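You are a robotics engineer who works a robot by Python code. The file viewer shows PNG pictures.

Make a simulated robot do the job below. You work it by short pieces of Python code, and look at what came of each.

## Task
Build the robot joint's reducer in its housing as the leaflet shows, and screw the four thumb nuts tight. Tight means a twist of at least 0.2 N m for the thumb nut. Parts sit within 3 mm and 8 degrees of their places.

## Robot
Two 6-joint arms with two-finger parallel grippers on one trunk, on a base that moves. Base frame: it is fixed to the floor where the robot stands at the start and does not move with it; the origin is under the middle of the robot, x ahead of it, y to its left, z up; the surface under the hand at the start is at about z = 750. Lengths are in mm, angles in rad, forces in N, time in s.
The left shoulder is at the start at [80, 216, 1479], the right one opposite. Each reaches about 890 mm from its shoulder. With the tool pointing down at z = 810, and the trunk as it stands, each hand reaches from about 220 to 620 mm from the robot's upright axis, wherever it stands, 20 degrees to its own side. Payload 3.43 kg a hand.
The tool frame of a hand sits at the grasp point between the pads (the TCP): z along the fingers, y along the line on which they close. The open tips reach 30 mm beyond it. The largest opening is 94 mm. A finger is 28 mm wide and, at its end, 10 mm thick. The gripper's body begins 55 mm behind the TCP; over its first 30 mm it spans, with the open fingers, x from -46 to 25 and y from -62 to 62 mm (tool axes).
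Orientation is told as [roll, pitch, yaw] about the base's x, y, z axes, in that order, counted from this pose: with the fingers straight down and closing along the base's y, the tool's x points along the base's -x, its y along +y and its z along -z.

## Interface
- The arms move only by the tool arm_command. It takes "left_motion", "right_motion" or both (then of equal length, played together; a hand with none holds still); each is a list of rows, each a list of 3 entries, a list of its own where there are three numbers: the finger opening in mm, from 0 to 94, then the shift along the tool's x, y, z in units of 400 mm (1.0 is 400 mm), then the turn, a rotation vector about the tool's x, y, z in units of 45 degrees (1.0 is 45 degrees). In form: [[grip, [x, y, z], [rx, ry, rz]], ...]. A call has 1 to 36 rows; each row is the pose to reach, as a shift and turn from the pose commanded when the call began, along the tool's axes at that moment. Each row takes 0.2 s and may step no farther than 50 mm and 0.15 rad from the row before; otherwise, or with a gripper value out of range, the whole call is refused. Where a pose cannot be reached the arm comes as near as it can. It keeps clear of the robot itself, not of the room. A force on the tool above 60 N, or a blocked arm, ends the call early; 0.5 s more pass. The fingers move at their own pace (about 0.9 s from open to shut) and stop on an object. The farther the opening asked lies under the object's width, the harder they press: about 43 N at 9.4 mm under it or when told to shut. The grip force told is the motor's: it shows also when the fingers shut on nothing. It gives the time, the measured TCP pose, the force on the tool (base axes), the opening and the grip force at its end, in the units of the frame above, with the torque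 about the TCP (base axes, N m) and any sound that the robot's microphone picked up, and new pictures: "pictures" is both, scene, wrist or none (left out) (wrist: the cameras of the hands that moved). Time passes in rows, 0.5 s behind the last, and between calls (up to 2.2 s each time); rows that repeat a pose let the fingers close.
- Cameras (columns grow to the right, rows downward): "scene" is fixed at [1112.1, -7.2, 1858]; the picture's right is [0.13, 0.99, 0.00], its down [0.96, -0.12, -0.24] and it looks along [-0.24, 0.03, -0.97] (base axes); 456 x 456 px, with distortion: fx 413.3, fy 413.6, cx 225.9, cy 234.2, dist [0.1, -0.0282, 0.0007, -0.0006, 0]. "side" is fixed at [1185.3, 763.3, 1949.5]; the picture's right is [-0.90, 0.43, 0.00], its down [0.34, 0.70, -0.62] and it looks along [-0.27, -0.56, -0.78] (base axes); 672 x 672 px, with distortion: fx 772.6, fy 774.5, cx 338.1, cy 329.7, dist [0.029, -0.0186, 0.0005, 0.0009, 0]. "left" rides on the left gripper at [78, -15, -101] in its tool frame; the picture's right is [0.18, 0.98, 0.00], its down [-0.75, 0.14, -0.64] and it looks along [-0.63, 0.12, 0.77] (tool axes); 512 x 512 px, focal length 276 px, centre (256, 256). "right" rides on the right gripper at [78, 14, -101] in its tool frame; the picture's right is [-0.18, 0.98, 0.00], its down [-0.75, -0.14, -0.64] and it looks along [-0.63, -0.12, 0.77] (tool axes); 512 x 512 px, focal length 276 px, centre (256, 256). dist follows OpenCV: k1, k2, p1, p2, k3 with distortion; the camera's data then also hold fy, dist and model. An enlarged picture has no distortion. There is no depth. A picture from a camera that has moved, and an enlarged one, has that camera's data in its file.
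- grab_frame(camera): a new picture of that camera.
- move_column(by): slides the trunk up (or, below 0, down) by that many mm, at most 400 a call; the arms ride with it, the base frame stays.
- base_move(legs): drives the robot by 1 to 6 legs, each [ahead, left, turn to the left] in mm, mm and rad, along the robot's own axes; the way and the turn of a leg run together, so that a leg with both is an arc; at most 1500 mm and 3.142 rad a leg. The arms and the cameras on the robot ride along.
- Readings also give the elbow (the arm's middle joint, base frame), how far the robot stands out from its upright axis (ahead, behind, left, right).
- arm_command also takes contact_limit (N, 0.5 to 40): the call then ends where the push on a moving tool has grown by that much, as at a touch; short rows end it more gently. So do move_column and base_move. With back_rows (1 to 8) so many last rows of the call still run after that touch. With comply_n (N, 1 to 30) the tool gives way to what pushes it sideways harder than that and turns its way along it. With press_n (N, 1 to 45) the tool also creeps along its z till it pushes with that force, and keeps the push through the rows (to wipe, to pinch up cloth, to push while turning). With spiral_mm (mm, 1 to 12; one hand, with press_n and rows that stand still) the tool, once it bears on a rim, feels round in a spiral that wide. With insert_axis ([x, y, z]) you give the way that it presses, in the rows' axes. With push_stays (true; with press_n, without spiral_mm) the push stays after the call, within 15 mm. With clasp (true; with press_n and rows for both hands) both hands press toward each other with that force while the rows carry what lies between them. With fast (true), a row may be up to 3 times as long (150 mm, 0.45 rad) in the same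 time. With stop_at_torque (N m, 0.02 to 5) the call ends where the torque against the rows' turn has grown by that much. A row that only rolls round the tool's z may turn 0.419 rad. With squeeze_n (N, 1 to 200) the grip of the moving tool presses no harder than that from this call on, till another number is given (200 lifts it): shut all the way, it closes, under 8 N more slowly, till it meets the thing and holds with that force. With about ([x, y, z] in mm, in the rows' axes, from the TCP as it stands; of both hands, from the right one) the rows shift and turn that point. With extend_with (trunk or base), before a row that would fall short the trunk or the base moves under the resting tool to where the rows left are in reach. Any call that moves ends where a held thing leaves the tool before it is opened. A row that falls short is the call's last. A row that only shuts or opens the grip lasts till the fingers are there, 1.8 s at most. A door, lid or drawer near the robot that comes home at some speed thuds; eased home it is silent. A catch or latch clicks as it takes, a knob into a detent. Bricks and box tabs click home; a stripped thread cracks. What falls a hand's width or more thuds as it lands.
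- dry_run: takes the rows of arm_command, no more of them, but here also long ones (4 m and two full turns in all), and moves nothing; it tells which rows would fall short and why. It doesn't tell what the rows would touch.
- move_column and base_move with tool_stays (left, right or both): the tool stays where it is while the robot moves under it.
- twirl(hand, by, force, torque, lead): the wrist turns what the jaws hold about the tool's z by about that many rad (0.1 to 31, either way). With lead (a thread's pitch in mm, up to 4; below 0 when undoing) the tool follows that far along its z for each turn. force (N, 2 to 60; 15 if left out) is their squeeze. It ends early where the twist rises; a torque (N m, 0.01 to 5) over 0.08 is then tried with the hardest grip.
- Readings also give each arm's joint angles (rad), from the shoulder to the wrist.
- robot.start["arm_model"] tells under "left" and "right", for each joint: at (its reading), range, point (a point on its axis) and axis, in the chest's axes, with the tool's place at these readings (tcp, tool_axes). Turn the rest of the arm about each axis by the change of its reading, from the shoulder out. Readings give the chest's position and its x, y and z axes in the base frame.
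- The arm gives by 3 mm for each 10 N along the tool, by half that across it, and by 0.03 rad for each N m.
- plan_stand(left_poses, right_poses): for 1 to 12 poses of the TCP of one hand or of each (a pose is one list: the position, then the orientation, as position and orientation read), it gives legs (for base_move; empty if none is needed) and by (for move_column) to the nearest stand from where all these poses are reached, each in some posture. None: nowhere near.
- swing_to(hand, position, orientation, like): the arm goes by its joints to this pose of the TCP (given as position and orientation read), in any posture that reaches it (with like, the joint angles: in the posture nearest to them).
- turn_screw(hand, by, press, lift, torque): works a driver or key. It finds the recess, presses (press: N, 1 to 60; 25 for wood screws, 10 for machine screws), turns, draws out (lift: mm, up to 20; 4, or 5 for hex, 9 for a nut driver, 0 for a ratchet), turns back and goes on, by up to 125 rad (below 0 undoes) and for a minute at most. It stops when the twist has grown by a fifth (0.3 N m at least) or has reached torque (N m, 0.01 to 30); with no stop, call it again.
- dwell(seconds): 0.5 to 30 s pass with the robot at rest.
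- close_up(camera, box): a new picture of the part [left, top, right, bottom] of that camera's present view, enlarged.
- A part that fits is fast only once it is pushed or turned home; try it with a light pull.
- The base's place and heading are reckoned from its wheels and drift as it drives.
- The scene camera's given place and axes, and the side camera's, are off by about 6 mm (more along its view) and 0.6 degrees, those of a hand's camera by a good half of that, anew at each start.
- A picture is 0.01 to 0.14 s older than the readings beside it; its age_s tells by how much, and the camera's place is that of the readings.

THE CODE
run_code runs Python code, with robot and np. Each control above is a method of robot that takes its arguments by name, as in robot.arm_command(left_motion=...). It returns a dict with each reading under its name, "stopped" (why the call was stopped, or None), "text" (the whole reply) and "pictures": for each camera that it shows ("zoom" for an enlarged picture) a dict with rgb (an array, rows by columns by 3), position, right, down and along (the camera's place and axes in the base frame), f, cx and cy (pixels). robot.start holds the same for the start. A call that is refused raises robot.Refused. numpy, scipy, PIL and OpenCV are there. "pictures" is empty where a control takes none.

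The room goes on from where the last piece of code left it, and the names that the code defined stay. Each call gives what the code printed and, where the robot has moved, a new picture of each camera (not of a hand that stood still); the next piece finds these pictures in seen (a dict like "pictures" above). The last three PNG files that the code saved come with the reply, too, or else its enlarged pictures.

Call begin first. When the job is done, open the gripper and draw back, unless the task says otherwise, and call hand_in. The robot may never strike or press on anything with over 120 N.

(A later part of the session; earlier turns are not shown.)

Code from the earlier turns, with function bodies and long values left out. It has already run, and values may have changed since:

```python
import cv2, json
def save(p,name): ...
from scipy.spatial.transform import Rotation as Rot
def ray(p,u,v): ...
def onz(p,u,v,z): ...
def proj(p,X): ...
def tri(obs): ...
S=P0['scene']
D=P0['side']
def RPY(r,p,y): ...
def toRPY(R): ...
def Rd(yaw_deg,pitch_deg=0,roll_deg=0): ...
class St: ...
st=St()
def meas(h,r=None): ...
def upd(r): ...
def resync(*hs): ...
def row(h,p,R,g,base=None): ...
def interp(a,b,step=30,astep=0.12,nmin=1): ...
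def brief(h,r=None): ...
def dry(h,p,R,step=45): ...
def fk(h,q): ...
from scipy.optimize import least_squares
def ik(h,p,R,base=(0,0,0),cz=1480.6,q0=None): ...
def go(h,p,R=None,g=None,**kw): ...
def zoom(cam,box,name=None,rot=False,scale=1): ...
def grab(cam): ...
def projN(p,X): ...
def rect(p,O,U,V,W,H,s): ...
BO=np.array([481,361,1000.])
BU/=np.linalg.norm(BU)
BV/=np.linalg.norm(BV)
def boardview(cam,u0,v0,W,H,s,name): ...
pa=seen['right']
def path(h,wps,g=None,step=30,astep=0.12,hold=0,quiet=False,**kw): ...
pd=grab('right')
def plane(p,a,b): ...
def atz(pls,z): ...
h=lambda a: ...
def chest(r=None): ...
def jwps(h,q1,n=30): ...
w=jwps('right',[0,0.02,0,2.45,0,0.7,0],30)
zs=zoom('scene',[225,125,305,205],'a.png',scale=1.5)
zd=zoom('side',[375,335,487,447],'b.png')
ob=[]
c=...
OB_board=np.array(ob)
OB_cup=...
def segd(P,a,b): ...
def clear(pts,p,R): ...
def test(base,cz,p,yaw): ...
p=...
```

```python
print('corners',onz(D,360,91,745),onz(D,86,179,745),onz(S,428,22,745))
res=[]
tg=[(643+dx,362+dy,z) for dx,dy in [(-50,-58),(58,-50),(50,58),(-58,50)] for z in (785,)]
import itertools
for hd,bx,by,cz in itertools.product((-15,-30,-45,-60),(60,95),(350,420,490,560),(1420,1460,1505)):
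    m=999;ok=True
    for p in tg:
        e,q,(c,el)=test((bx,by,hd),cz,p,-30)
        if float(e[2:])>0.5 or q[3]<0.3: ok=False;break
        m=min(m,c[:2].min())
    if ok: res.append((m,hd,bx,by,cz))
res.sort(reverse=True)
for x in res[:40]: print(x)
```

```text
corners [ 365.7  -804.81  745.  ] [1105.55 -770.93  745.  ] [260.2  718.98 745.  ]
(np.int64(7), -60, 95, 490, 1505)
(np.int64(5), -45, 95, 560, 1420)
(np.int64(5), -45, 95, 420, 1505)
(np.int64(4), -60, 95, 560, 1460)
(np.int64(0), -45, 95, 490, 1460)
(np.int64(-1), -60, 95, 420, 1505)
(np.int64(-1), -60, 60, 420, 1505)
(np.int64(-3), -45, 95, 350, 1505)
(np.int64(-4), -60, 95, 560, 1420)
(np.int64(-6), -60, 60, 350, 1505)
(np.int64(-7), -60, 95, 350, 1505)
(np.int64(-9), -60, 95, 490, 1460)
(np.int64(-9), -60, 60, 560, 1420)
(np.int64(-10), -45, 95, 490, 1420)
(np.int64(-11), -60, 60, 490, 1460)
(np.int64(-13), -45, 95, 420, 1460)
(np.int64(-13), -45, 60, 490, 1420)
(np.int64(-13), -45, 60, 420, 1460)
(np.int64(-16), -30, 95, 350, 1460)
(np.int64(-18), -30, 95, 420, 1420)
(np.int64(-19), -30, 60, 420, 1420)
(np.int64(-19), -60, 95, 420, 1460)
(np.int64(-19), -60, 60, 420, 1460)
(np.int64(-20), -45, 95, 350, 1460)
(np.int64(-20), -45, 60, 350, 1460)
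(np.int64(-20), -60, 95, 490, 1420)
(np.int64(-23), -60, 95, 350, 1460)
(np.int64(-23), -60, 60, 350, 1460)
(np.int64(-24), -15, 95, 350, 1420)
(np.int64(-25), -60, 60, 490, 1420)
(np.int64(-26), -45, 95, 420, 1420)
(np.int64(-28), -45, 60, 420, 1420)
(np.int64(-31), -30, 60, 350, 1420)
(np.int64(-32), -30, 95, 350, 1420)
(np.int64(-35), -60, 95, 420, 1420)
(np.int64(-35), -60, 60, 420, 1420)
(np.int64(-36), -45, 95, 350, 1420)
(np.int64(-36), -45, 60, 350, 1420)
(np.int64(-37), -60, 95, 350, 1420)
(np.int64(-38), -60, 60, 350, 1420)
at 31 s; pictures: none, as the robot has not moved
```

```python
r=go('left',(600,400,1075),Rd(-130),astep=0.14)
pe=grab('left');c=proj(pe,BO);print(c);ze=zoom('left',[c[0]-50,c[1]-50,c[0]+50,c[1]+50],'a.png')
r=go('left',(560,470,1075),Rd(-100),astep=0.14)
pf=grab('left');c=proj(pf,BO);print(c);zf=zoom('left',[c[0]-50,c[1]-50,c[0]+50,c[1]+50],'b.png')
save(pe,'c.png')
```

```text
left t=35 p=[ 598.4  399.6 1074. ] rpy=[   0.11   -0.23 -129.83] F=[ 0.1 -0.1 -0.3] T=[0.05 0.02 0.03] w=93.9 g=0.0 stop=None err=1.9
[158.38 276.44]
left t=36 p=[ 556.9  468.6 1072.1] rpy=[  0.17   0.06 -99.87] F=[-0.1 -0.4  0. ] T=[-0.03  0.    0.  ] w=93.9 g=0.1 stop=None err=4.5
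[169.06 289.47]
at 36 s; pictures: scene, left, side, a.png, b.png, c.png
```

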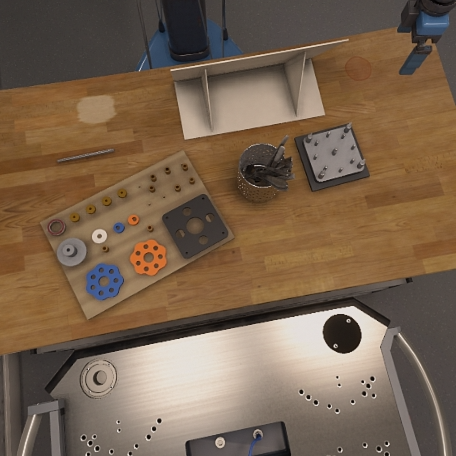

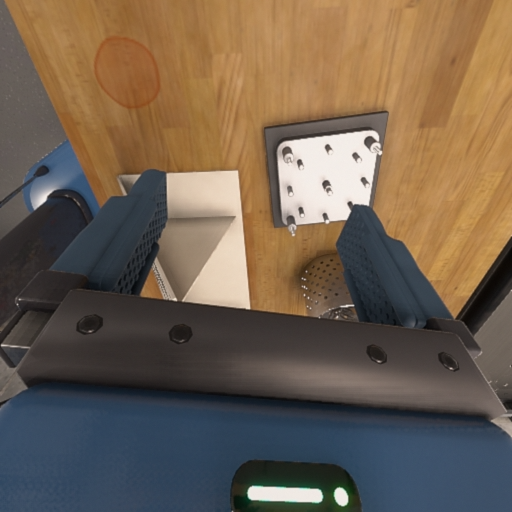

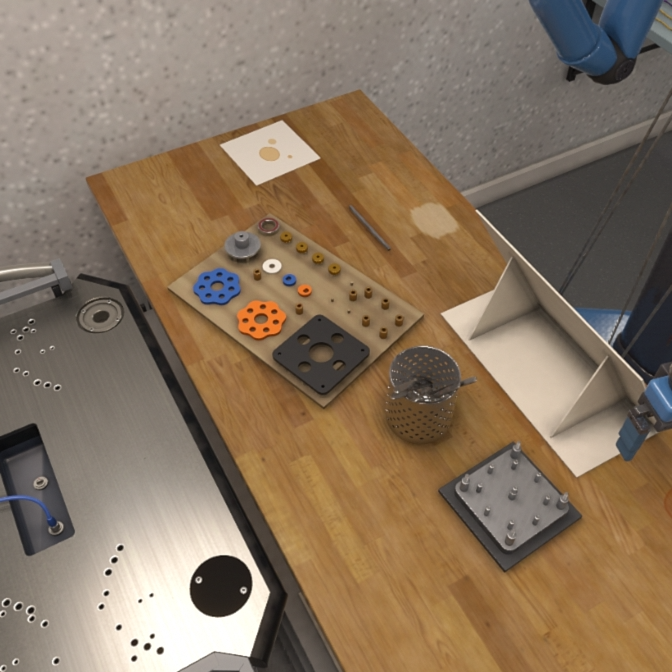

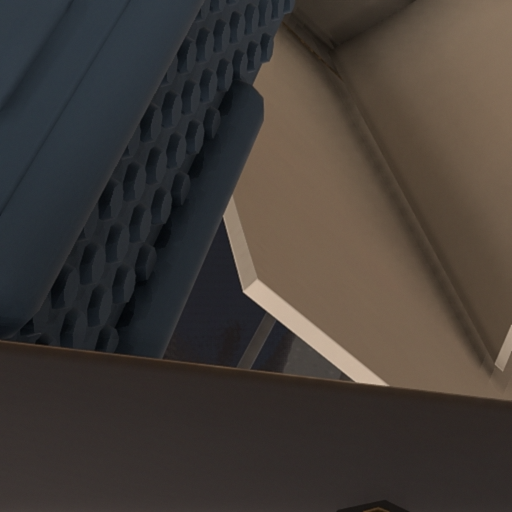

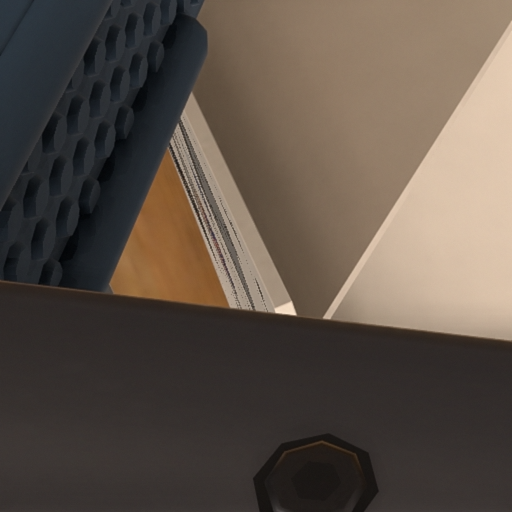

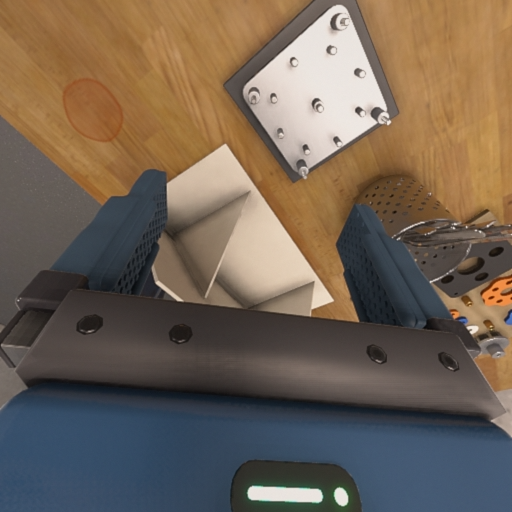

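```python
print('board corner',tri([(ze,250,286),(zf,283,305)]))
print('board foot',tri([(pe,225,144),(pf,238,171)]))
print('studs',tri([(pe,254,99),(pf,288,158)]),tri([(pe,342,25),(pf,378,151)]),tri([(pe,304,175),(pf,293,232)]))
print('centre',tri([(pe,320,109),(pf,329,192)]))
print('pad',tri([(pe,223,84),(pf,264,127)]),tri([(pe,295,182),(pf,275,227)]))
# forearm radius from first side picture
for X,w_ in [((500,185,1225),55),((634,174,1242),60)]:
    print(proj(D,X),w_/772*((np.array(X)-D['position'])@D['along'])/2)
save(cv2.resize(D['rgb'][150:370,450:672],None,fx=4,fy=4,interpolation=cv2.INTER_CUBIC),'a.png')
```

```text
board corner (array([ 490.29,  366.83, 1016.01]), [0.08, 0.08])
board foot (array([532.47, 370.77, 755.91]), [0.09, 0.09])
studs (array([603.24, 408.34, 800.14]), [0.4, 0.4]) (array([712.5 , 426.2 , 822.06]), [1.28, 1.28]) (array([619.18, 299.27, 818.54]), [0.29, 0.29])
centre (array([667.99, 359.83, 801.83]), [0.11, 0.11])
pad (array([571.34, 435.19, 752.42]), [0.17, 0.17]) (array([597.38, 261.89, 748.88]), [0.04, 0.04])
[602.13 194.88] 38.363601068652855
[518.63 209.78] 40.164058678756476
at 36 s; pictures: a.png
```

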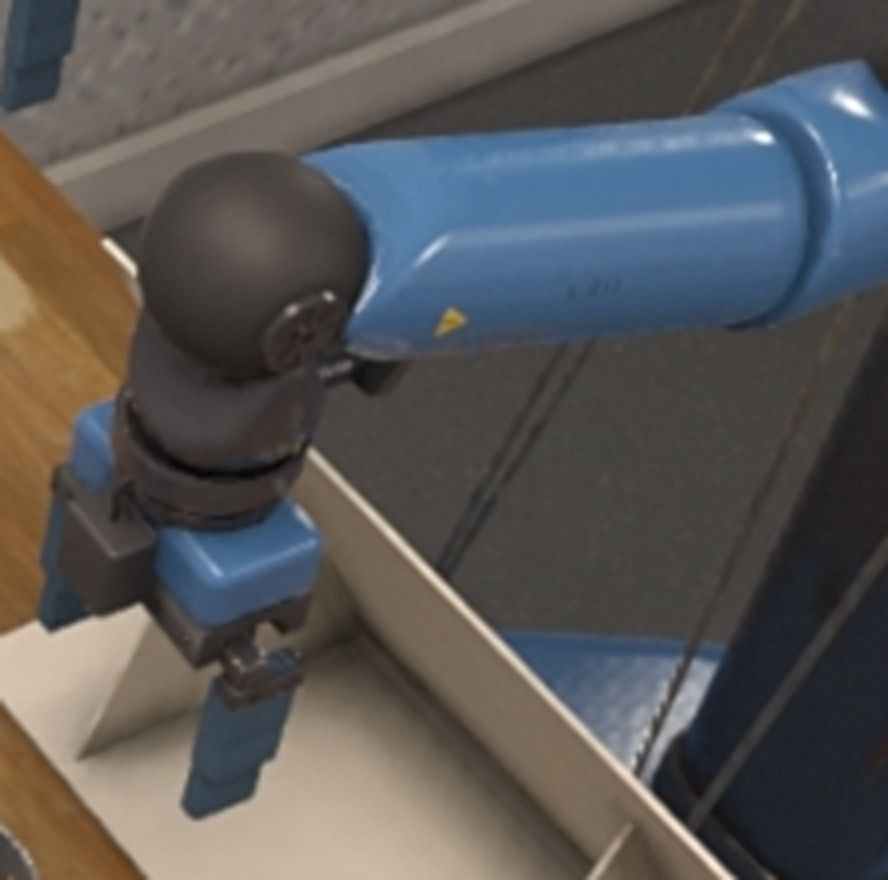

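```python
OB_board=OB_board+np.array([9,6,16]); OB_cup=OB_cup+np.array([8,3,16])
def clear(pts,p,R):
    O=np.r_[OB_board,OB_cup]
    caps=[(pts[1],pts[3],58),(pts[3],pts[4],48),(pts[4],pts[5],41),(pts[5],p-R[:,2]*110,50),(p-R[:,2]*75-R[:,1]*45,p-R[:,2]*75+R[:,1]*45,42),(p+R@[78,-15,-105],p+R@[78,-15,-130],30),(p+R@[0,50,-50],p+R@[0,50,20],18),(p+R@[0,-50,-50],p+R@[0,-50,20],18)]
    ds=[segd(O,a,b)-r for a,b,r in caps]
    return np.round(ds).astype(int),int(pts[3][2]-60-750)
tg=[(619,299,830),(616,352,795),(637,318,795),(712,426,830),(728,315,830),(718,368,795),(675,309,795)]
res=[]
for hd,bx,by,cz in itertools.product((-30,-45,-60),(60,95),(350,420,490,560),(1420,1460,1500)):
    m=999;ok=True;qm=9
    for p in tg:
        e,q,(c,el)=test((bx,by,hd),cz,p,-30)
        if float(e[2:])>0.5 or q[3]<0.3: ok=False;break
        m=min(m,c[:3].min());qm=min(qm,q[3])
    if ok: res.append((int(m),hd,bx,by,cz,float(qm)))
res.sort(reverse=True)
for x in res[:25]: print(x)
```

```text
(31, -60, 95, 560, 1500, 0.44)
(18, -45, 95, 560, 1420, 0.67)
(16, -60, 95, 560, 1460, 0.82)
(15, -60, 95, 490, 1500, 0.77)
(14, -60, 60, 560, 1460, 0.54)
(13, -60, 60, 490, 1500, 0.44)
(12, -45, 95, 490, 1460, 0.76)
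(11, -45, 95, 420, 1500, 0.68)
(11, -45, 60, 490, 1460, 0.37)
(10, -30, 95, 490, 1420, 0.48)
(7, -30, 95, 420, 1460, 0.58)
(7, -60, 95, 560, 1420, 1.04)
(4, -30, 95, 350, 1500, 0.35)
(1, -60, 60, 560, 1420, 0.84)
(0, -45, 95, 490, 1420, 0.99)
(0, -60, 95, 490, 1460, 1.03)
(-2, -60, 60, 490, 1460, 0.84)
(-3, -45, 60, 490, 1420, 0.77)
(-3, -60, 95, 420, 1500, 0.9)
(-4, -45, 95, 420, 1460, 0.97)
(-5, -60, 60, 420, 1500, 0.67)
(-6, -45, 60, 420, 1460, 0.75)
(-7, -45, 95, 350, 1500, 0.81)
(-7, -45, 60, 350, 1500, 0.51)
(-8, -30, 95, 420, 1420, 0.87)
at 36 s; pictures: none, as the robot has not moved
```

```python
for uv in [(257,0),(256,40),(275,80),(310,105),(380,100),(450,82),(500,45)]: print(uv,onz(pa,*uv,190).round())
print('wheel',onz(pa,258,95,40).round(),onz(pa,303,112,60).round(),onz(pa,250,40,60).round())
for uv in [(345,5),(385,0),(408,60),(408,100),(330,158),(283,165)]: print(uv,onz(pd,*uv,190).round())
r=go('left',(450,520,1060),Rd(-20),astep=0.14)
r=go('left',(300,520,1000),Rd(20,10),astep=0.14)
pg=grab('left')
```

```text
(257, 0) [ -18. -272.  190.]
(256, 40) [  55. -288.  190.]
(275, 80) [ 145. -255.  190.]
(310, 105) [ 217. -174.  190.]
(380, 100) [238.   4. 190.]
(450, 82) [229. 173. 190.]
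(500, 45) [173. 278. 190.]
wheel [ 156. -306.   40.] [ 227. -178.   60.] [  22. -305.   60.]
(345, 5) [  33. -203.  190.]
(385, 0) [ -54. -242.  190.]
(408, 60) [-233. -150.  190.]
(408, 100) [-349.  -47.  190.]
(330, 158) [-256.  268.  190.]
(283, 165) [-77. 357. 190.]
left t=39 p=[ 448.9  517.9 1058.1] rpy=[  0.11  -0.34 -20.  ] F=[-0.4 -0.1  0.5] T=[-0.02  0.01 -0.04] w=93.9 g=0.0 stop=None err=3.0
['left hand out of reach, approached as far as the arm can: row 1 (row 1: joint 5 at its end (1 is at the shoulder); short by 28.0 mm and 0.122 rad)']
left t=39 p=[ 449.1  517.9 1057.7] rpy=[  0.11  -0.29 -20.05] F=[-0.6 -0.7 -0.7] T=[-0.01  0.04 -0.02] w=93.9 g=0.0 stop=None err=0.0
at 39 s; pictures: scene, left, side
```

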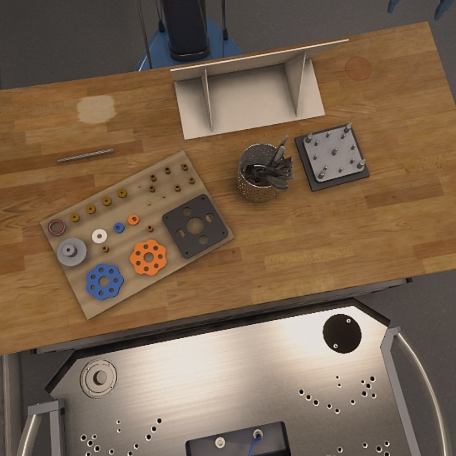

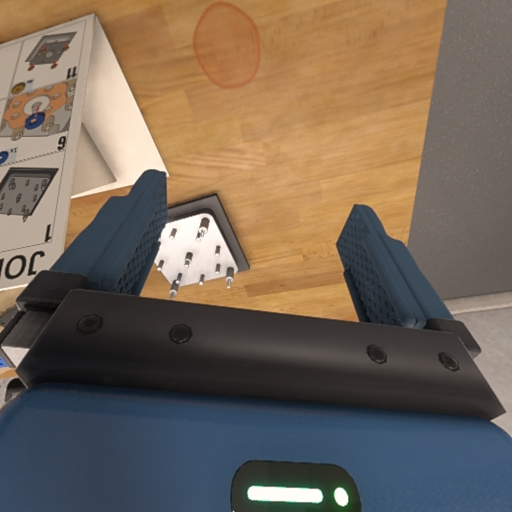

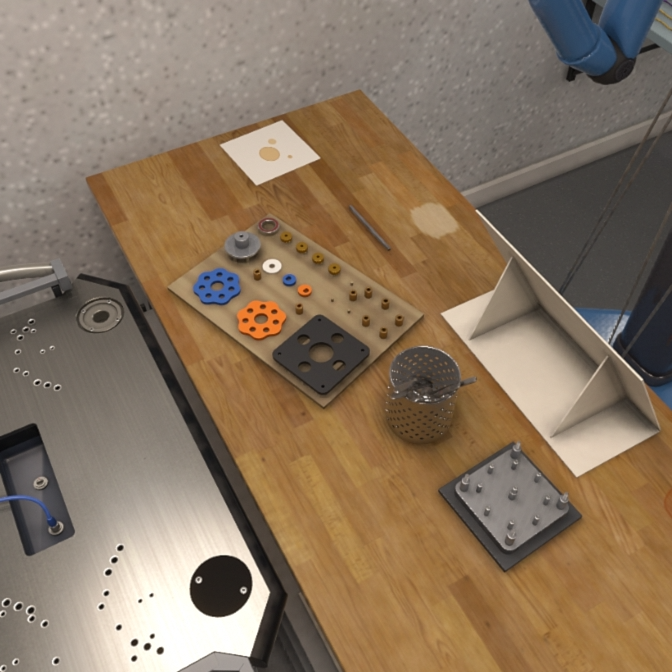

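```python
def chk(h,wps,step=45):
    ps=[];cur=st.cmd[h]
    for p,R in wps:
        nx=(np.array(p,float),cur[1] if R is None else R); ps+=interp(cur,nx,step,0.14); cur=nx
    if len(ps)>36: ps=[ps[i] for i in np.linspace(0,len(ps)-1,36).astype(int)]
    t=robot.dry_run(**{h+'_motion':[row(h,a,b,st.grip[h]) for a,b in ps]})['text']
    if 'every row' not in t: print(t)
    return 'every row' in t
w=[((430,560,950),Rd(0)),((250,560,870),Rd(0))]
if chk('left',w):
    r=path('left',w); pg=grab('left')
    w=[((230,600,850),Rd(-30,-10))]
    if chk('left',w): r=path('left',w); ph=grab('left')
    save(pg,'a.png')
```

```text
left t=42 p=[251.9 562.3 868.7] rpy=[-0.11 -0.17  0.  ] F=[ 0.4  0.7 -0.5] T=[-0.03 -0.04 -0.03] w=93.9 g=0.0 stop=None err=3.3
left t=43 p=[230.6 604.8 848.8] rpy=[  0.   -10.08 -30.02] F=[ 0.   0.3 -0.4] T=[-0.03  0.02  0.01] w=93.9 g=0.1 stop=None err=5.0
at 43 s; pictures: scene, left, side, a.png
```

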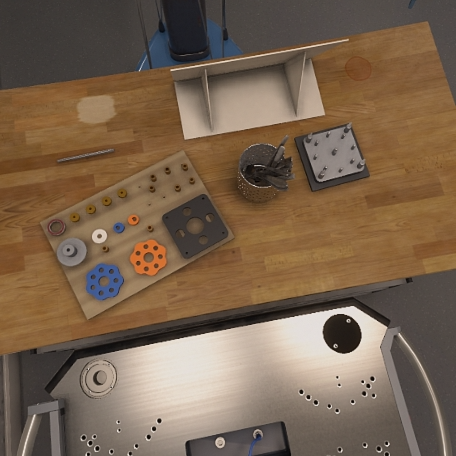

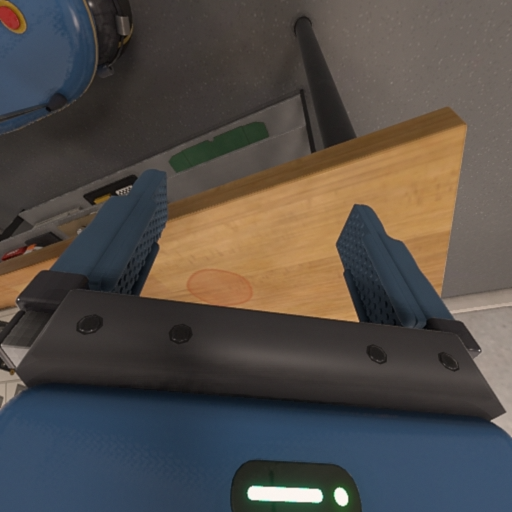

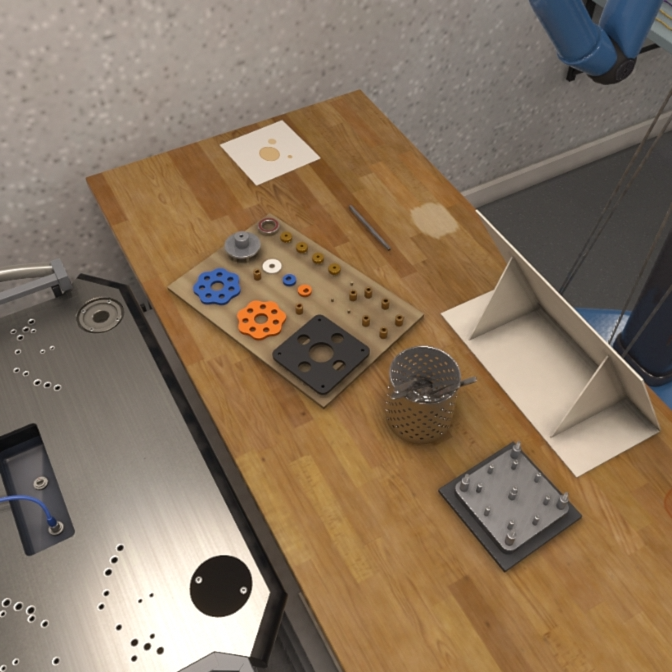

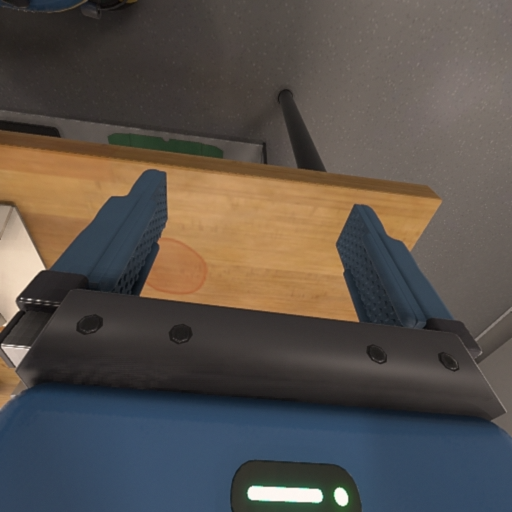

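```python
print('leg',onz(ph,303,25,0),onz(pg,285,97,0),tri([(ph,303,25),(pg,285,97)]))
print('shelf corner',tri([(ph,302,91),(pg,265,143)]),[onz(ph,302,91,z) for z in (100,200,300)],[onz(ph,20,213,z) for z in (100,200,300)])
print('tab corner',tri([(ph,466,125),(pg,441,201)]))
print('base L',[onz(ph,*uv,190).round() for uv in [(95,10),(97,60),(70,105),(20,128)]],'wheel',[onz(ph,*uv,80).round() for uv in [(131,22),(112,70)]])
tg=dict(nutNR=(619,299,838),p1=(616,352,805),p2=(637,318,805),p3=(675,309,805),ctr=(667,360,805),nutFL=(712,426,838),nutFR=(728,315,838),p5=(718,368,805))
for base in [(95,390,-45),(95,400,-60),(60,400,-45),(30,440,-45),(0,520,-45),(-30,600,-45)]:
    print(base)
    for n,p in tg.items():
        for cz in range(1505,1200,-15):
            e,q,(c,el)=test(base,cz,p,-30)
            if float(e[2:])<0.5 and q[3]>0.5: print('   ',n,cz,q[3],c);break
```

```text
leg [329.24 671.3    0.  ] [329.28 665.47   0.  ] (array([339.09, 672.69, -54.72]), [1.24, 1.24])
shelf corner (array([472.58, 633.19,  20.8 ]), [3.58, 3.58]) [array([446.92, 635.25, 100.  ]), array([410.34, 635.6 , 200.  ]), array([373.77, 635.96, 300.  ])] [array([ 519.99, -556.21,  100.  ]), array([ 474.67, -413.27,  200.  ]), array([ 429.35, -270.33,  300.  ])]
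tab corner (array([266.94, 736.56, 743.38]), [1.07, 1.07])
base L [array([126., 265., 190.]), array([197., 203., 190.]), array([252.,  61., 190.]), array([ 252., -123.,  190.])] wheel [array([170., 277.,  80.]), array([236., 161.,  80.])]
(95, 390, -45)
    nutNR 1505 1.28 [146  50  17  58  50  39 126  71]
    p1 1505 1.22 [157  62   7  75  60  54 145  58]
    p2 1505 1.09 [133  38  10  69  58  66 143  76]
    p3 1505 0.91 [117  34  32  56  36  93 136  67]
    ctr 1505 1.04 [130  44  33 107  84 100 187 108]
    nutFL 1505 1.09 [133  74  80 173 142 146 250 164]
    nutFR 1505 0.85 [120  65  72  62  31 109 140  55]
    p5 1505 0.79 [123  60  66 115  89 145 194 109]
(95, 400, -60)
    nutNR 1505 1.41 [144  48  13  58  50  39 126  71]
    p1 1505 1.32 [151  54  -3  75  60  54 145  58]
    p2 1505 1.23 [128  32   2  69  58  66 143  76]
    p3 1505 1.08 [107  20  20  56  36  93 136  67]
    ctr 1505 1.17 [119  29  19 107  84 100 187 108]
    nutFL 1505 1.19 [114  54  61 173 142 146 250 164]
    nutFR 1505 1.04 [101  46  53  62  31 109 140  55]
    p5 1505 0.95 [104  40  47 115  89 145 194 109]
(60, 400, -45)
    nutNR 1505 1.14 [150  54  20  58  50  39 126  71]
    p1 1505 1.08 [158  63   9  75  60  54 145  58]
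    p2 1505 0.92 [138  43  15  69  58  66 143  76]
    p3 1505 0.66 [132  50  47  56  36  93 136  67]
    ctr 1505 0.85 [137  51  39 107  84 100 187 108]
    nutFL 1505 0.91 [145  85  89 173 142 146 250 164]
    nutFR 1505 0.52 [152  92  95  62  31 109 140  55]
    p5 1490 0.63 [129  66  72 115  89 145 194 109]
(30, 440, -45)
    nutNR 1505 0.91 [159  64  31  58  50  39 126  71]
    p1 1505 0.86 [166  71  18  75  60  54 145  58]
    p2 1505 0.6 [154  61  34  69  58  66 143  76]
    p3 1475 0.51 [135  53  50  56  36  93 136  67]
    ctr 1490 0.66 [146  62  49 107  84 100 187 108]
    nutFL 1505 0.62 [174 112 113 173 142 146 250 164]
    nutFR 1445 0.61 [119  64  71  62  31 109 140  55]
    p5 1445 0.64 [117  57  64 115  89 145 194 109]
(0, 520, -45)
    nutNR 1475 0.54 [173  79  44  58  50  39 126  71]
    p1 1475 0.59 [176  84  30  75  60  54 145  58]
    p2 1430 0.63 [141  49  22  69  58  66 143  76]
    p3 1385 0.58 [111  31  29  56  36  93 136  67]
    ctr 1430 0.59 [147  68  54 107  84 100 187 108]
    nutFL 1445 0.6 [176 117 117 173 142 146 250 164]
    nutFR 1355 0.51 [106  57  64  62  31 109 140  55]
    p5 1370 0.61 [117  63  69 115  89 145 194 109]
(-30, 600, -45)
    nutNR 1355 0.62 [146  52  19  58  50  39 126  71]
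    p1 1385 0.61 [172  82  29  75  60  54 145  58]
    p2 1325 0.59 [133  46  18  69  58  66 143  76]
    p3 1250 0.57 [100  28  27  56  36  93 136  67]
    ctr 1325 0.6 [143  70  55 107  84 100 187 108]
    nutFL 1355 0.55 [179 124 123 173 142 146 250 164]
    p5 1250 0.54 [120  74  79 115  89 145 194 109]
at 43 s; pictures: none, as the robot has not moved
```

```python
def Rz(a): return Rot.from_euler('z',a).as_matrix()
def basepose(): return np.array(st.r['robot x, y, heading'],float)
def column(z):
    by=z-chest()[0][2]
    by=min(by,st.r['trunk travel left (down, up)'][1])
    if abs(by)<3: return
    c0=chest()[0];r=upd(robot.move_column(by=float(by)))
    d=chest()[0]-c0
    for h in ('left','right'): st.cmd[h]=(st.cmd[h][0]+[0,0,by],st.cmd[h][1])
    if r['stopped']: print('column',r['stopped']); resync()
    return r
def drive(x,y,hd):
    b=basepose();d=Rz(-b[2])[:2,:2]@(np.array([x,y])-b[:2]);dt=hd-b[2]
    legs=[[float(d[0]),float(d[1]),0.]]
    if abs(dt)>0.01: legs.append([0.,0.,float(dt)])
    r=upd(robot.base_move(legs=legs));resync()
    print('base',basepose()[:2],np.degrees(basepose()[2]).round(2),r['stopped'],'t',r['time'])
    return r
column(1505)
w=[((380,560,900),Rd(0)),((415,551,1060),Rd(15))]
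if chk('left',w):
    path('left',w); print(st.r['left_joint angles'])
    r=upd(robot.base_move(legs=[[0,0,float(np.radians(-45))]]));resync();print(r['text'])
```

```text
left t=47 p=[ 416.7  551.5 1058.6] rpy=[ 0.29  0.   15.24] F=[ 0.4 -0.7 -0.1] T=[-0.01  0.02  0.01] w=93.9 g=0.1 stop=None err=2.3
[0.787, 0.374, 0.0, 1.583, -0.003, -1.953, -0.522]
time: 49.4
left_position: [684.2, 97.7, 1059.5]
left_orientation: [0.007, -0.001, -0.522]
left_contact_force: [-0.1, -0.5, 0.2]
left_wrist_torque: [0.01, 0.0, -0.03]
left_width: 93.9
left_grasp_force: 0.1
left_joint angles: [0.785, 0.374, 0.0, 1.581, -0.005, -1.951, -0.524]
left_elbow: [374.5, 97.9, 1178.8]
right_position: [91.7, -398.7, 1572.4]
right_orientation: [-3.14, 0.024, 2.354]
right_contact_force: [-0.4, -0.4, -0.8]
right_wrist_torque: [0.04, 0.0, 0.03]
right_width: 93.9
right_grasp_force: 0.1
right_joint angles: [0.002, 0.023, 0.0, 2.449, -0.005, 0.695, 0.002]
right_elbow: [-62.1, -241.4, 1142.6]
trunk travel left (down, up): [-835.0, 5.0]
robot x, y, heading: [2.0, 2.7, -0.784]
stands out: [470.0, 407.0, 616.0, 347.0]
chest position: [-0.8, -0.6, 1502.3]
chest axes: [[0.7078, -0.7064, -0.0004], [0.7064, 0.7078, 0.0006], [-0.0002, -0.0007, 1.0]]
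at 49 s; pictures: scene, right, left, side
```

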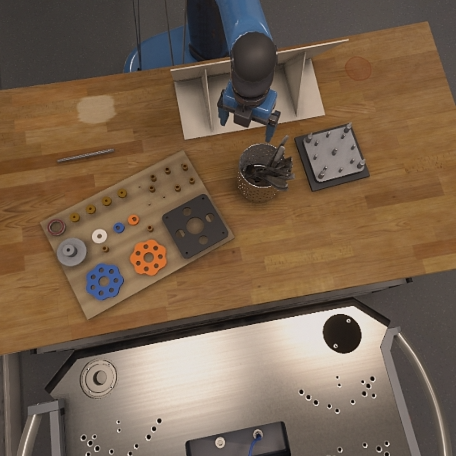

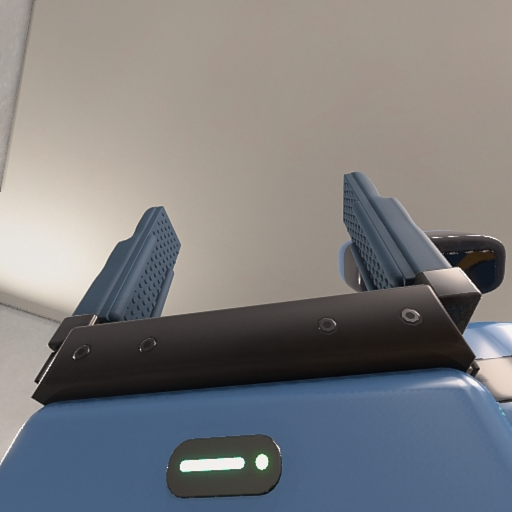

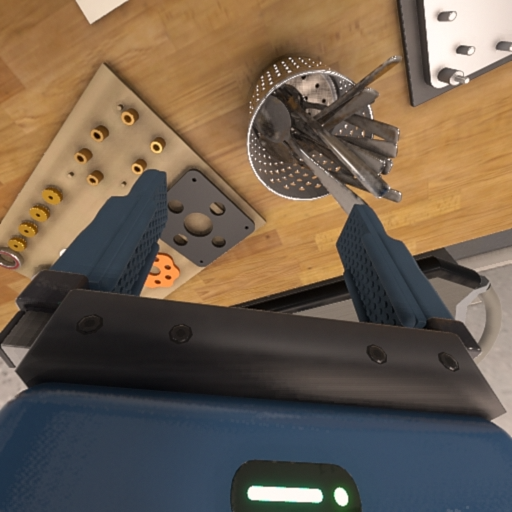

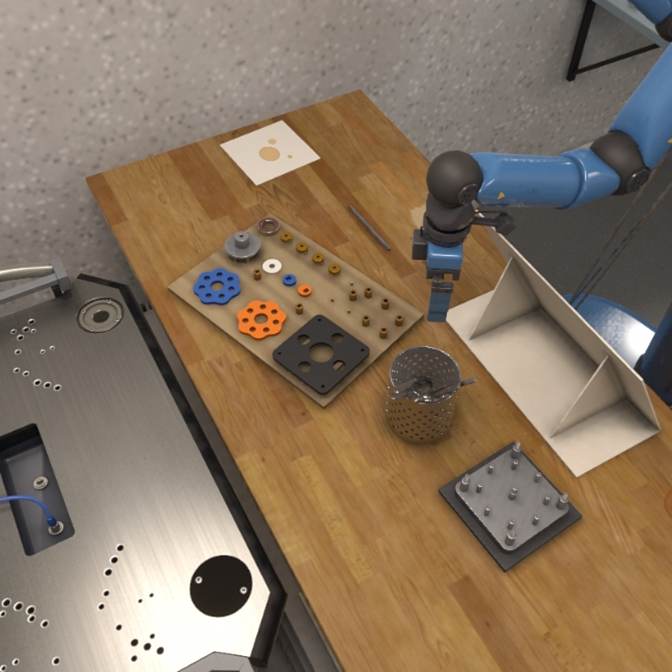

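```python
HD=np.radians(-45)
r=drive(0,460,HD)
print(brief('left'))
p=grab('left');print(proj(p,(667,360,802)))
```

```text
base [ -9.6 454.9] -44.63 None t 53.2
left t=53 p=[ 676.3  551.9 1058.3] rpy=[  0.4   -0.06 -29.91] F=[ 0.7 -0.1  0.2] T=[0.03 0.01 0.01] w=93.9 g=0.1 stop=None
[112.58 157.73]
at 53 s; pictures: scene, right, left, side
```

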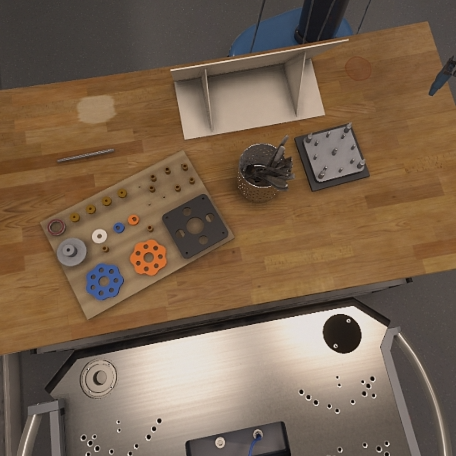

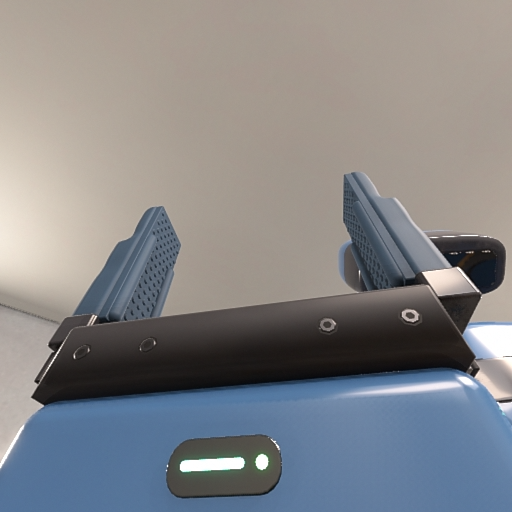

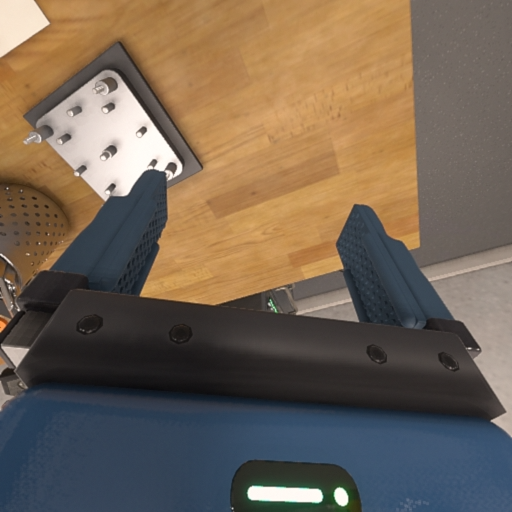

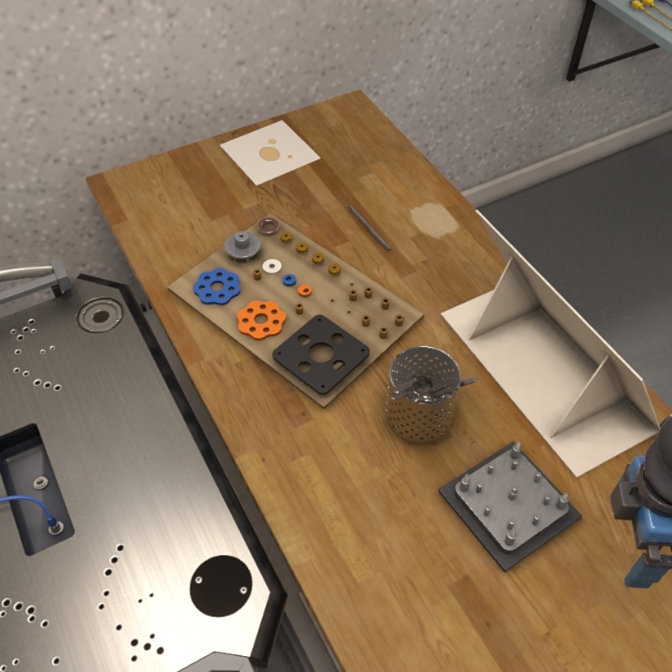

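```python
st.T=np.array([0.,0,0])   # world->odom: rotate by T[2] about origin, then shift
def w2o(X): return (Rz(st.T[2])@np.array(X,float).T).T+[st.T[0],st.T[1],0]
def o2w(X): return (Rz(-st.T[2])@(np.array(X,float)-[st.T[0],st.T[1],0]).T).T
def armcheck(wps,h='left',step=25):
    c,C=chest();b=(c[0],c[1],np.arctan2(C[1,0],C[0,0]));q=st.r[h+'_joint angles'];cur=st.cmd[h];m=np.full(8,999);em=0;el=999;q4=9
    for p,R in wps:
        nx=(np.array(p,float),cur[1] if R is None else R)
        for a,B in interp(cur,nx,step,0.3):
            q,e,pts=ik(h,a,B,b,c[2],q);em=max(em,e);q4=min(q4,q[3])
            d,l=clear(o2w(pts),o2w(a),Rz(-st.T[2])@B);m=np.minimum(m,d);el=min(el,l)
        cur=nx
    return em,m,el,q4
def sgo(p,R=None,g=None,via=(),minc=10,**kw):
    wps=list(via)+[(p,R)]
    em,m,el,q4=armcheck(wps)
    if em>3 or m.min()<minc or el<10:
        raise RuntimeError(f'unsafe: ikerr {em:.1f} clear {m} elbow {el} q4 {q4:.2f}')
    return path('left',wps,g,**kw)
def look(X,rad,name=None,cam='left',scale=1,rot=False,p=None):
    p=p or grab(cam);X=np.array(X,float)
    c=projN(p,X+np.array([[dx,dy,0] for dx in(-rad,rad) for dy in (-rad,rad)])*0.75)
    m=(c.max(0)+c.min(0))/2;s=max((c.max(0)-c.min(0)).max()/2,20);W=p['rgb'].shape[0]
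    s=min(s,W/2);m=np.clip(m,s,W-s)
    z=zoom(cam,[m[0]-s,m[1]-s,m[0]+s,m[1]+s],name,rot,scale);z['tool']=meas('left');return z
column(1470)
H0=np.array([660,358,785.])
CAL=[]
for (dx,dy,z,yaw) in [(0,20,930,-30),(0,10,900,20),(0,0,880,-70),(20,0,900,-120),(-15,0,870,-20)]:
    sgo((667+dx,360+dy,z),Rd(yaw),quiet=True,astep=0.14)
    p=grab('left');p['tool']=meas('left');z=look(H0,100,p=p);CAL.append((p,z))
save(np.vstack([np.hstack([c[1]['rgb'] for c in CAL[:2]]),np.hstack([c[1]['rgb'] for c in CAL[2:4]])]),'a.png');save(CAL[4][1],'b.png')
print(CAL[0][0]['position'],CAL[0][0]['along'].tolist(),CAL[0][0]['tool'])
```

```text
left t=56 p=[665.4 384.5 933. ] rpy=[ -0.17  -0.06 -29.68] F=[ 0.5 -0.6 -0.6] T=[ 0.   -0.03  0.02] w=93.9 g=0.1 stop=None err=5.6
[ 591.6  410.1 1033.9] [0.6059, -0.2099, -0.7672] (array([665.4, 384.5, 933. ]), array([[-0.87,  0.5 , -0.  ],
       [ 0.5 ,  0.87, -0.  ],
       [-0.  , -0.  , -1.  ]]))
at 66 s; pictures: scene, right, left, side, a.png, b.png
```

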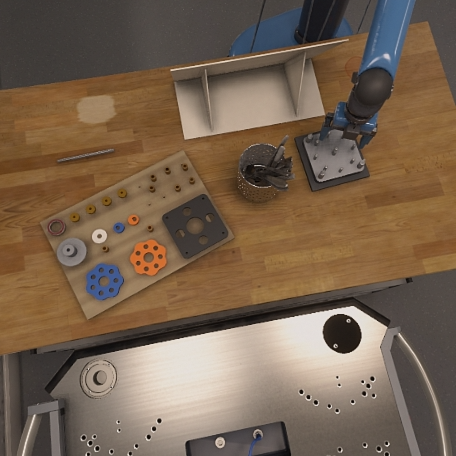

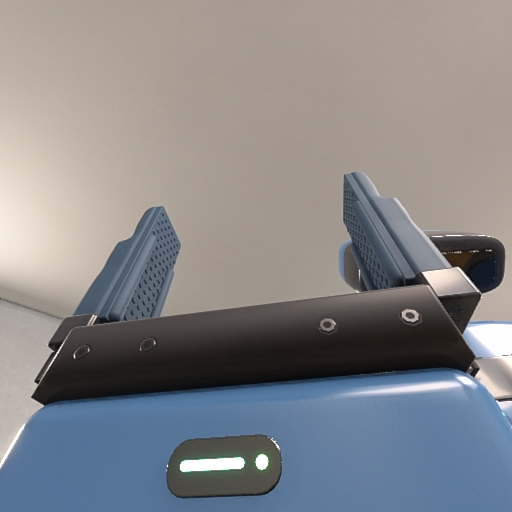

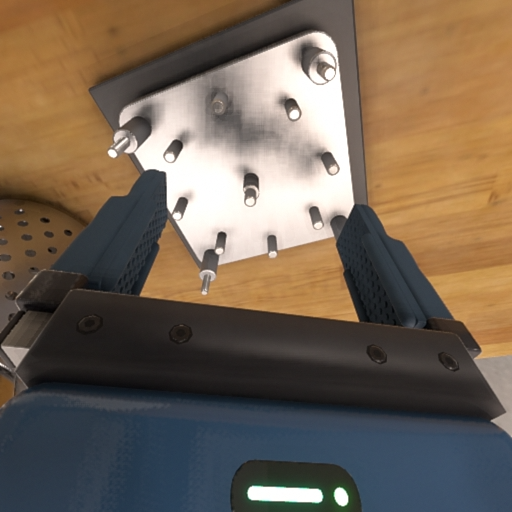

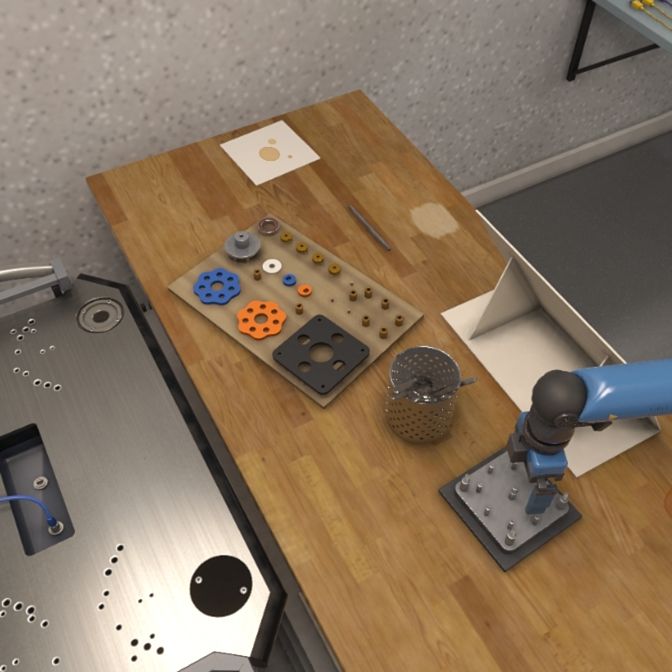

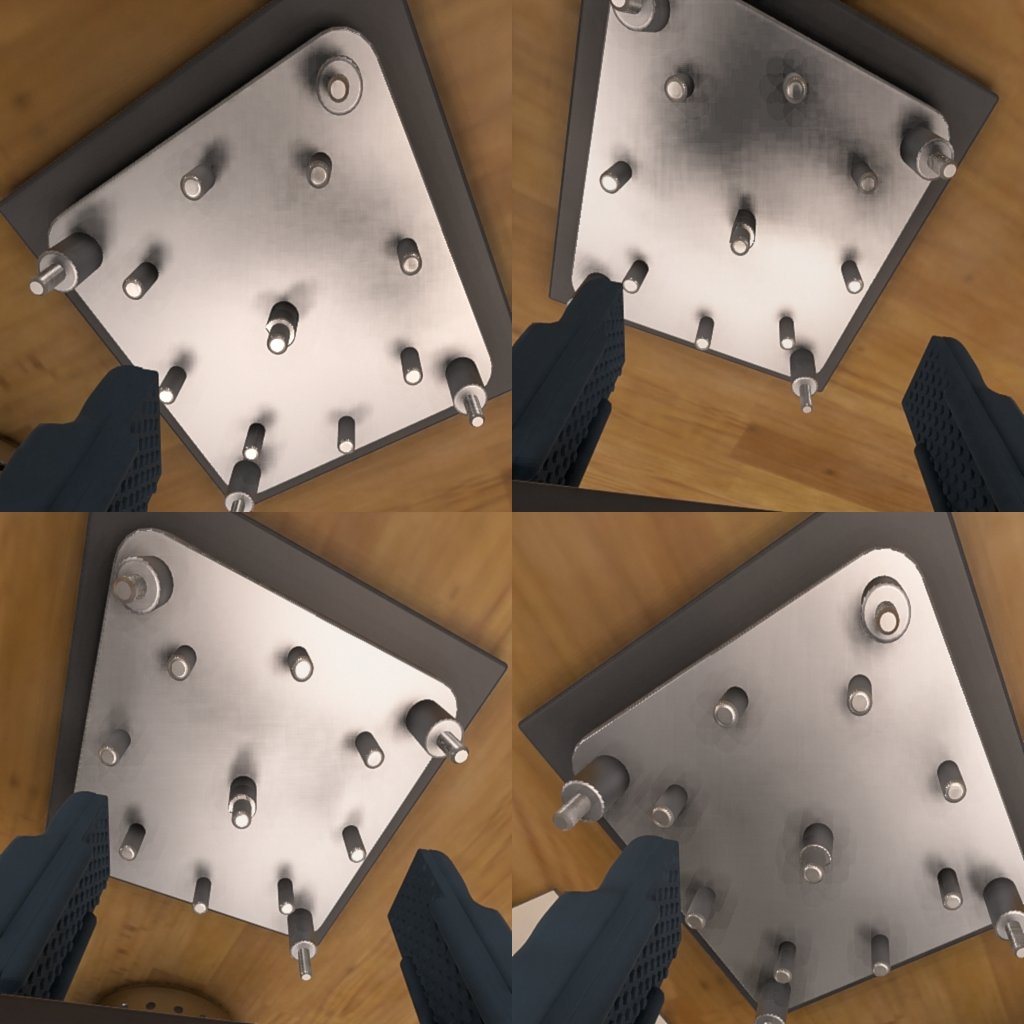

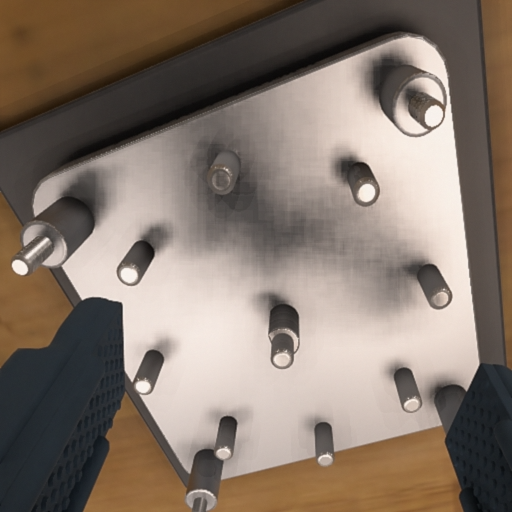

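```python
picks=[dict(k0=(347,446),k1=(413,376),k2=(410,264),k3=(320,176),k4=(193,187),k5=(134,287),k6=(166,395),k7=(251,452),c=(278,342),s1=(339,89),s2=(38,286),s0=(477,420)),
dict(k0=(703,342),k1=(787,342),k2=(854,284),k3=(868,181),k4=(796,90),k5=(677,89),k6=(610,182),k7=(632,283),c=(739,244),s1=(949,170),s0=(807,409)),
dict(k0=(357,854),k1=(374,757),k2=(303,668),k3=(179,665),k4=(108,754),k5=(128,851),k6=(200,907),k7=(287,907),c=(240,818),s1=(123,588),s0=(460,755),s3=(306,975)),
dict(k0=(954,790),k1=(860,703),k2=(726,715),k3=(663,815),k4=(694,917),k5=(784,974),k6=(881,968),k7=(952,900),c=(813,871),s0=(889,622),s1=(562,822),s3=(1020,952)),
dict(k0=(325,459),k1=(412,404),k2=(440,298),k3=(367,192),k4=(221,178),k5=(129,274),k6=(143,386),k7=(222,452),c=(283,357),s1=(433,116),s2=(20,266))]
picks=[{k:(v[0]%512,v[1]%512) for k,v in d.items()} for d in picks]
def camR(p): return np.array([p['right'],p['down'],p['along']],float).T
def corr(p,x):
    q=dict(p);C=camR(p);U,_,V=np.linalg.svd(C);C=U@V
    q['position']=np.array(p['position'])+C@x[:3];C2=C@Rot.from_rotvec(x[3:6]).as_matrix()
    q['right'],q['down'],q['along']=C2.T
    if len(x)>6: q['cx']=p['cx']+x[6];q['cy']=p['cy']+x[6]
    return q
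def hmodel(g):
    cx,cy,th,rp,rs,zp,zc,zs=g;d={'c':np.array([cx,cy,zc])}
    for k in range(8): a=th+k*np.pi/4;d['k%d'%k]=np.array([cx+rp*np.cos(a),cy+rp*np.sin(a),zp])
    for k in range(4): a=th+np.pi/4+k*np.pi/2;d['s%d'%k]=np.array([cx+rs*np.cos(a),cy+rs*np.sin(a),zs])
    return d
def resid(x,pk=picks,cal=CAL):
    m=hmodel(x[6:14]);out=[]
    for (p,z),d in zip(cal,pk):
        q=corr(z,x[:6])
        for k,v in d.items(): out+=list(projN(q,m[k])-v)
    return np.r_[out,x[:3]/3*0.5,x[3:6]/0.006*0.5]
s=least_squares(resid,np.r_[np.zeros(6),660,358,0.14,52,78,790,800,820])
print(s.x[:3],np.degrees(s.x[3:6]),s.x[6:],np.degrees(s.x[8]),np.sqrt(np.mean(s.fun**2)))
i=0
for d in picks:
    e=s.fun[i:i+2*len(d)].reshape(-1,2);i+=2*len(d);print(e.mean(0),e.std(0))
print([c[1]['f'] for c in CAL])
print(np.sqrt(np.diag(np.linalg.inv(s.jac.T@s.jac)))*0.7)
for p,z in CAL:
    t,R=p['tool'];print(R.T@(p['position']-t),(R.T@camR(p)).round(4).ravel())
```

```text
[-0.85  2.98  5.58] [ 0.2  -0.65  0.59] [662.69 353.43   0.13  53.68  77.16 804.44 813.5  828.72] 7.269691252842266 1.1985296322015053
[-0.87 -0.42] [1.01 0.81]
[0.58 0.76] [0.69 0.65]
[-1.38  0.57] [1.07 0.99]
[ 1.03 -0.52] [0.85 1.09]
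[ 0.59 -0.08] [1.16 1.02]
[596.8, 454.8, 456.2, 572.6, 525.8]
[0.41 2.58 3.09 0.   0.   0.   0.05 0.05 0.   0.15 0.23 3.97 3.98 3.98]
[  76.69  -14.6  -100.93] [ 0.18 -0.75 -0.63  0.98  0.14  0.12 -0.   -0.64  0.77]
[  77.85  -14.86 -100.35] [ 0.18 -0.75 -0.63  0.98  0.14  0.12  0.   -0.64  0.77]
[  78.2   -12.24 -100.27] [ 0.18 -0.75 -0.63  0.98  0.14  0.12  0.   -0.64  0.77]
[  77.86  -12.58 -100.75] [ 0.18 -0.75 -0.63  0.98  0.14  0.12  0.   -0.64  0.77]
[  77.72  -13.29 -101.06] [ 0.18 -0.75 -0.63  0.98  0.14  0.12  0.   -0.64  0.77]
at 66 s; pictures: none, as the robot has not moved
```

```python
def camtool(p):
    t,R=meas('left');return R.T@(p['position']-t)
for tgt in [((667,370,900),Rd(-50)),((667,370,900),Rd(-10))]:
    r=sgo(*tgt,quiet=True)
    print(r['time'],r['left_position'],r['left_orientation'])
    p=grab('left');print('  cam',p['position'],p['age_s'])
    for i in range(4):
        r=upd(robot.dwell(seconds=0.5));p=grab('left')
        print(r['time'],r['left_position'],r['left_orientation'],p['position'],camtool(p),r['chest position'],r['robot x, y, heading'])
```

```text
67.3 [668.0, 372.5, 901.1] [-0.002, -0.002, -0.872]
  cam [ 606.2  423.  1001.9] 0.11
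67.8 [668.5, 372.3, 900.8] [-0.002, -0.002, -0.868] [ 606.5  422.5 1001.6] [  78.18  -15.06 -100.93] [-8.6, 455.3, 1469.0] [-9.6, 455.0, -0.779]
68.3 [668.5, 372.2, 900.9] [-0.002, -0.002, -0.866] [ 606.5  422.5 1001.7] [  78.28  -14.84 -100.93] [-8.7, 455.3, 1469.0] [-9.6, 455.0, -0.779]
68.8 [668.5, 372.2, 900.8] [-0.002, -0.004, -0.866] [ 606.5  422.5 1001.7] [  78.08  -14.84 -101.18] [-8.7, 455.3, 1469.0] [-9.6, 455.0, -0.779]
69.3 [668.4, 372.2, 900.8] [-0.002, -0.002, -0.866] [ 606.5  422.5 1001.7] [  78.22  -14.77 -101.03] [-8.7, 455.3, 1469.0] [-9.6, 455.0, -0.779]
70.9 [667.3, 372.6, 901.5] [-0.001, -0.001, -0.172]
  cam [ 588.8  372.1 1002. ] 0.128
71.4 [667.3, 372.6, 901.5] [0.0, -0.002, -0.176] [ 588.2  371.9 1003.1] [  77.55  -14.54 -101.76] [-8.7, 455.3, 1469.0] [-9.6, 455.0, -0.779]
71.9 [667.3, 372.6, 901.5] [0.0, -0.002, -0.176] [ 588.2  371.9 1003.1] [  77.55  -14.54 -101.76] [-8.7, 455.3, 1469.0] [-9.6, 455.0, -0.779]
72.4 [667.3, 372.6, 901.5] [0.0, -0.002, -0.176] [ 588.2  371.9 1003.1] [  77.55  -14.54 -101.76] [-8.7, 455.3, 1469.0] [-9.6, 455.0, -0.779]
73.0 [667.3, 372.6, 901.5] [0.0, -0.002, -0.176] [ 588.2  371.9 1003.1] [  77.55  -14.54 -101.76] [-8.7, 455.3, 1469.0] [-9.6, 455.0, -0.779]
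at 73 s; pictures: scene, left, side
```

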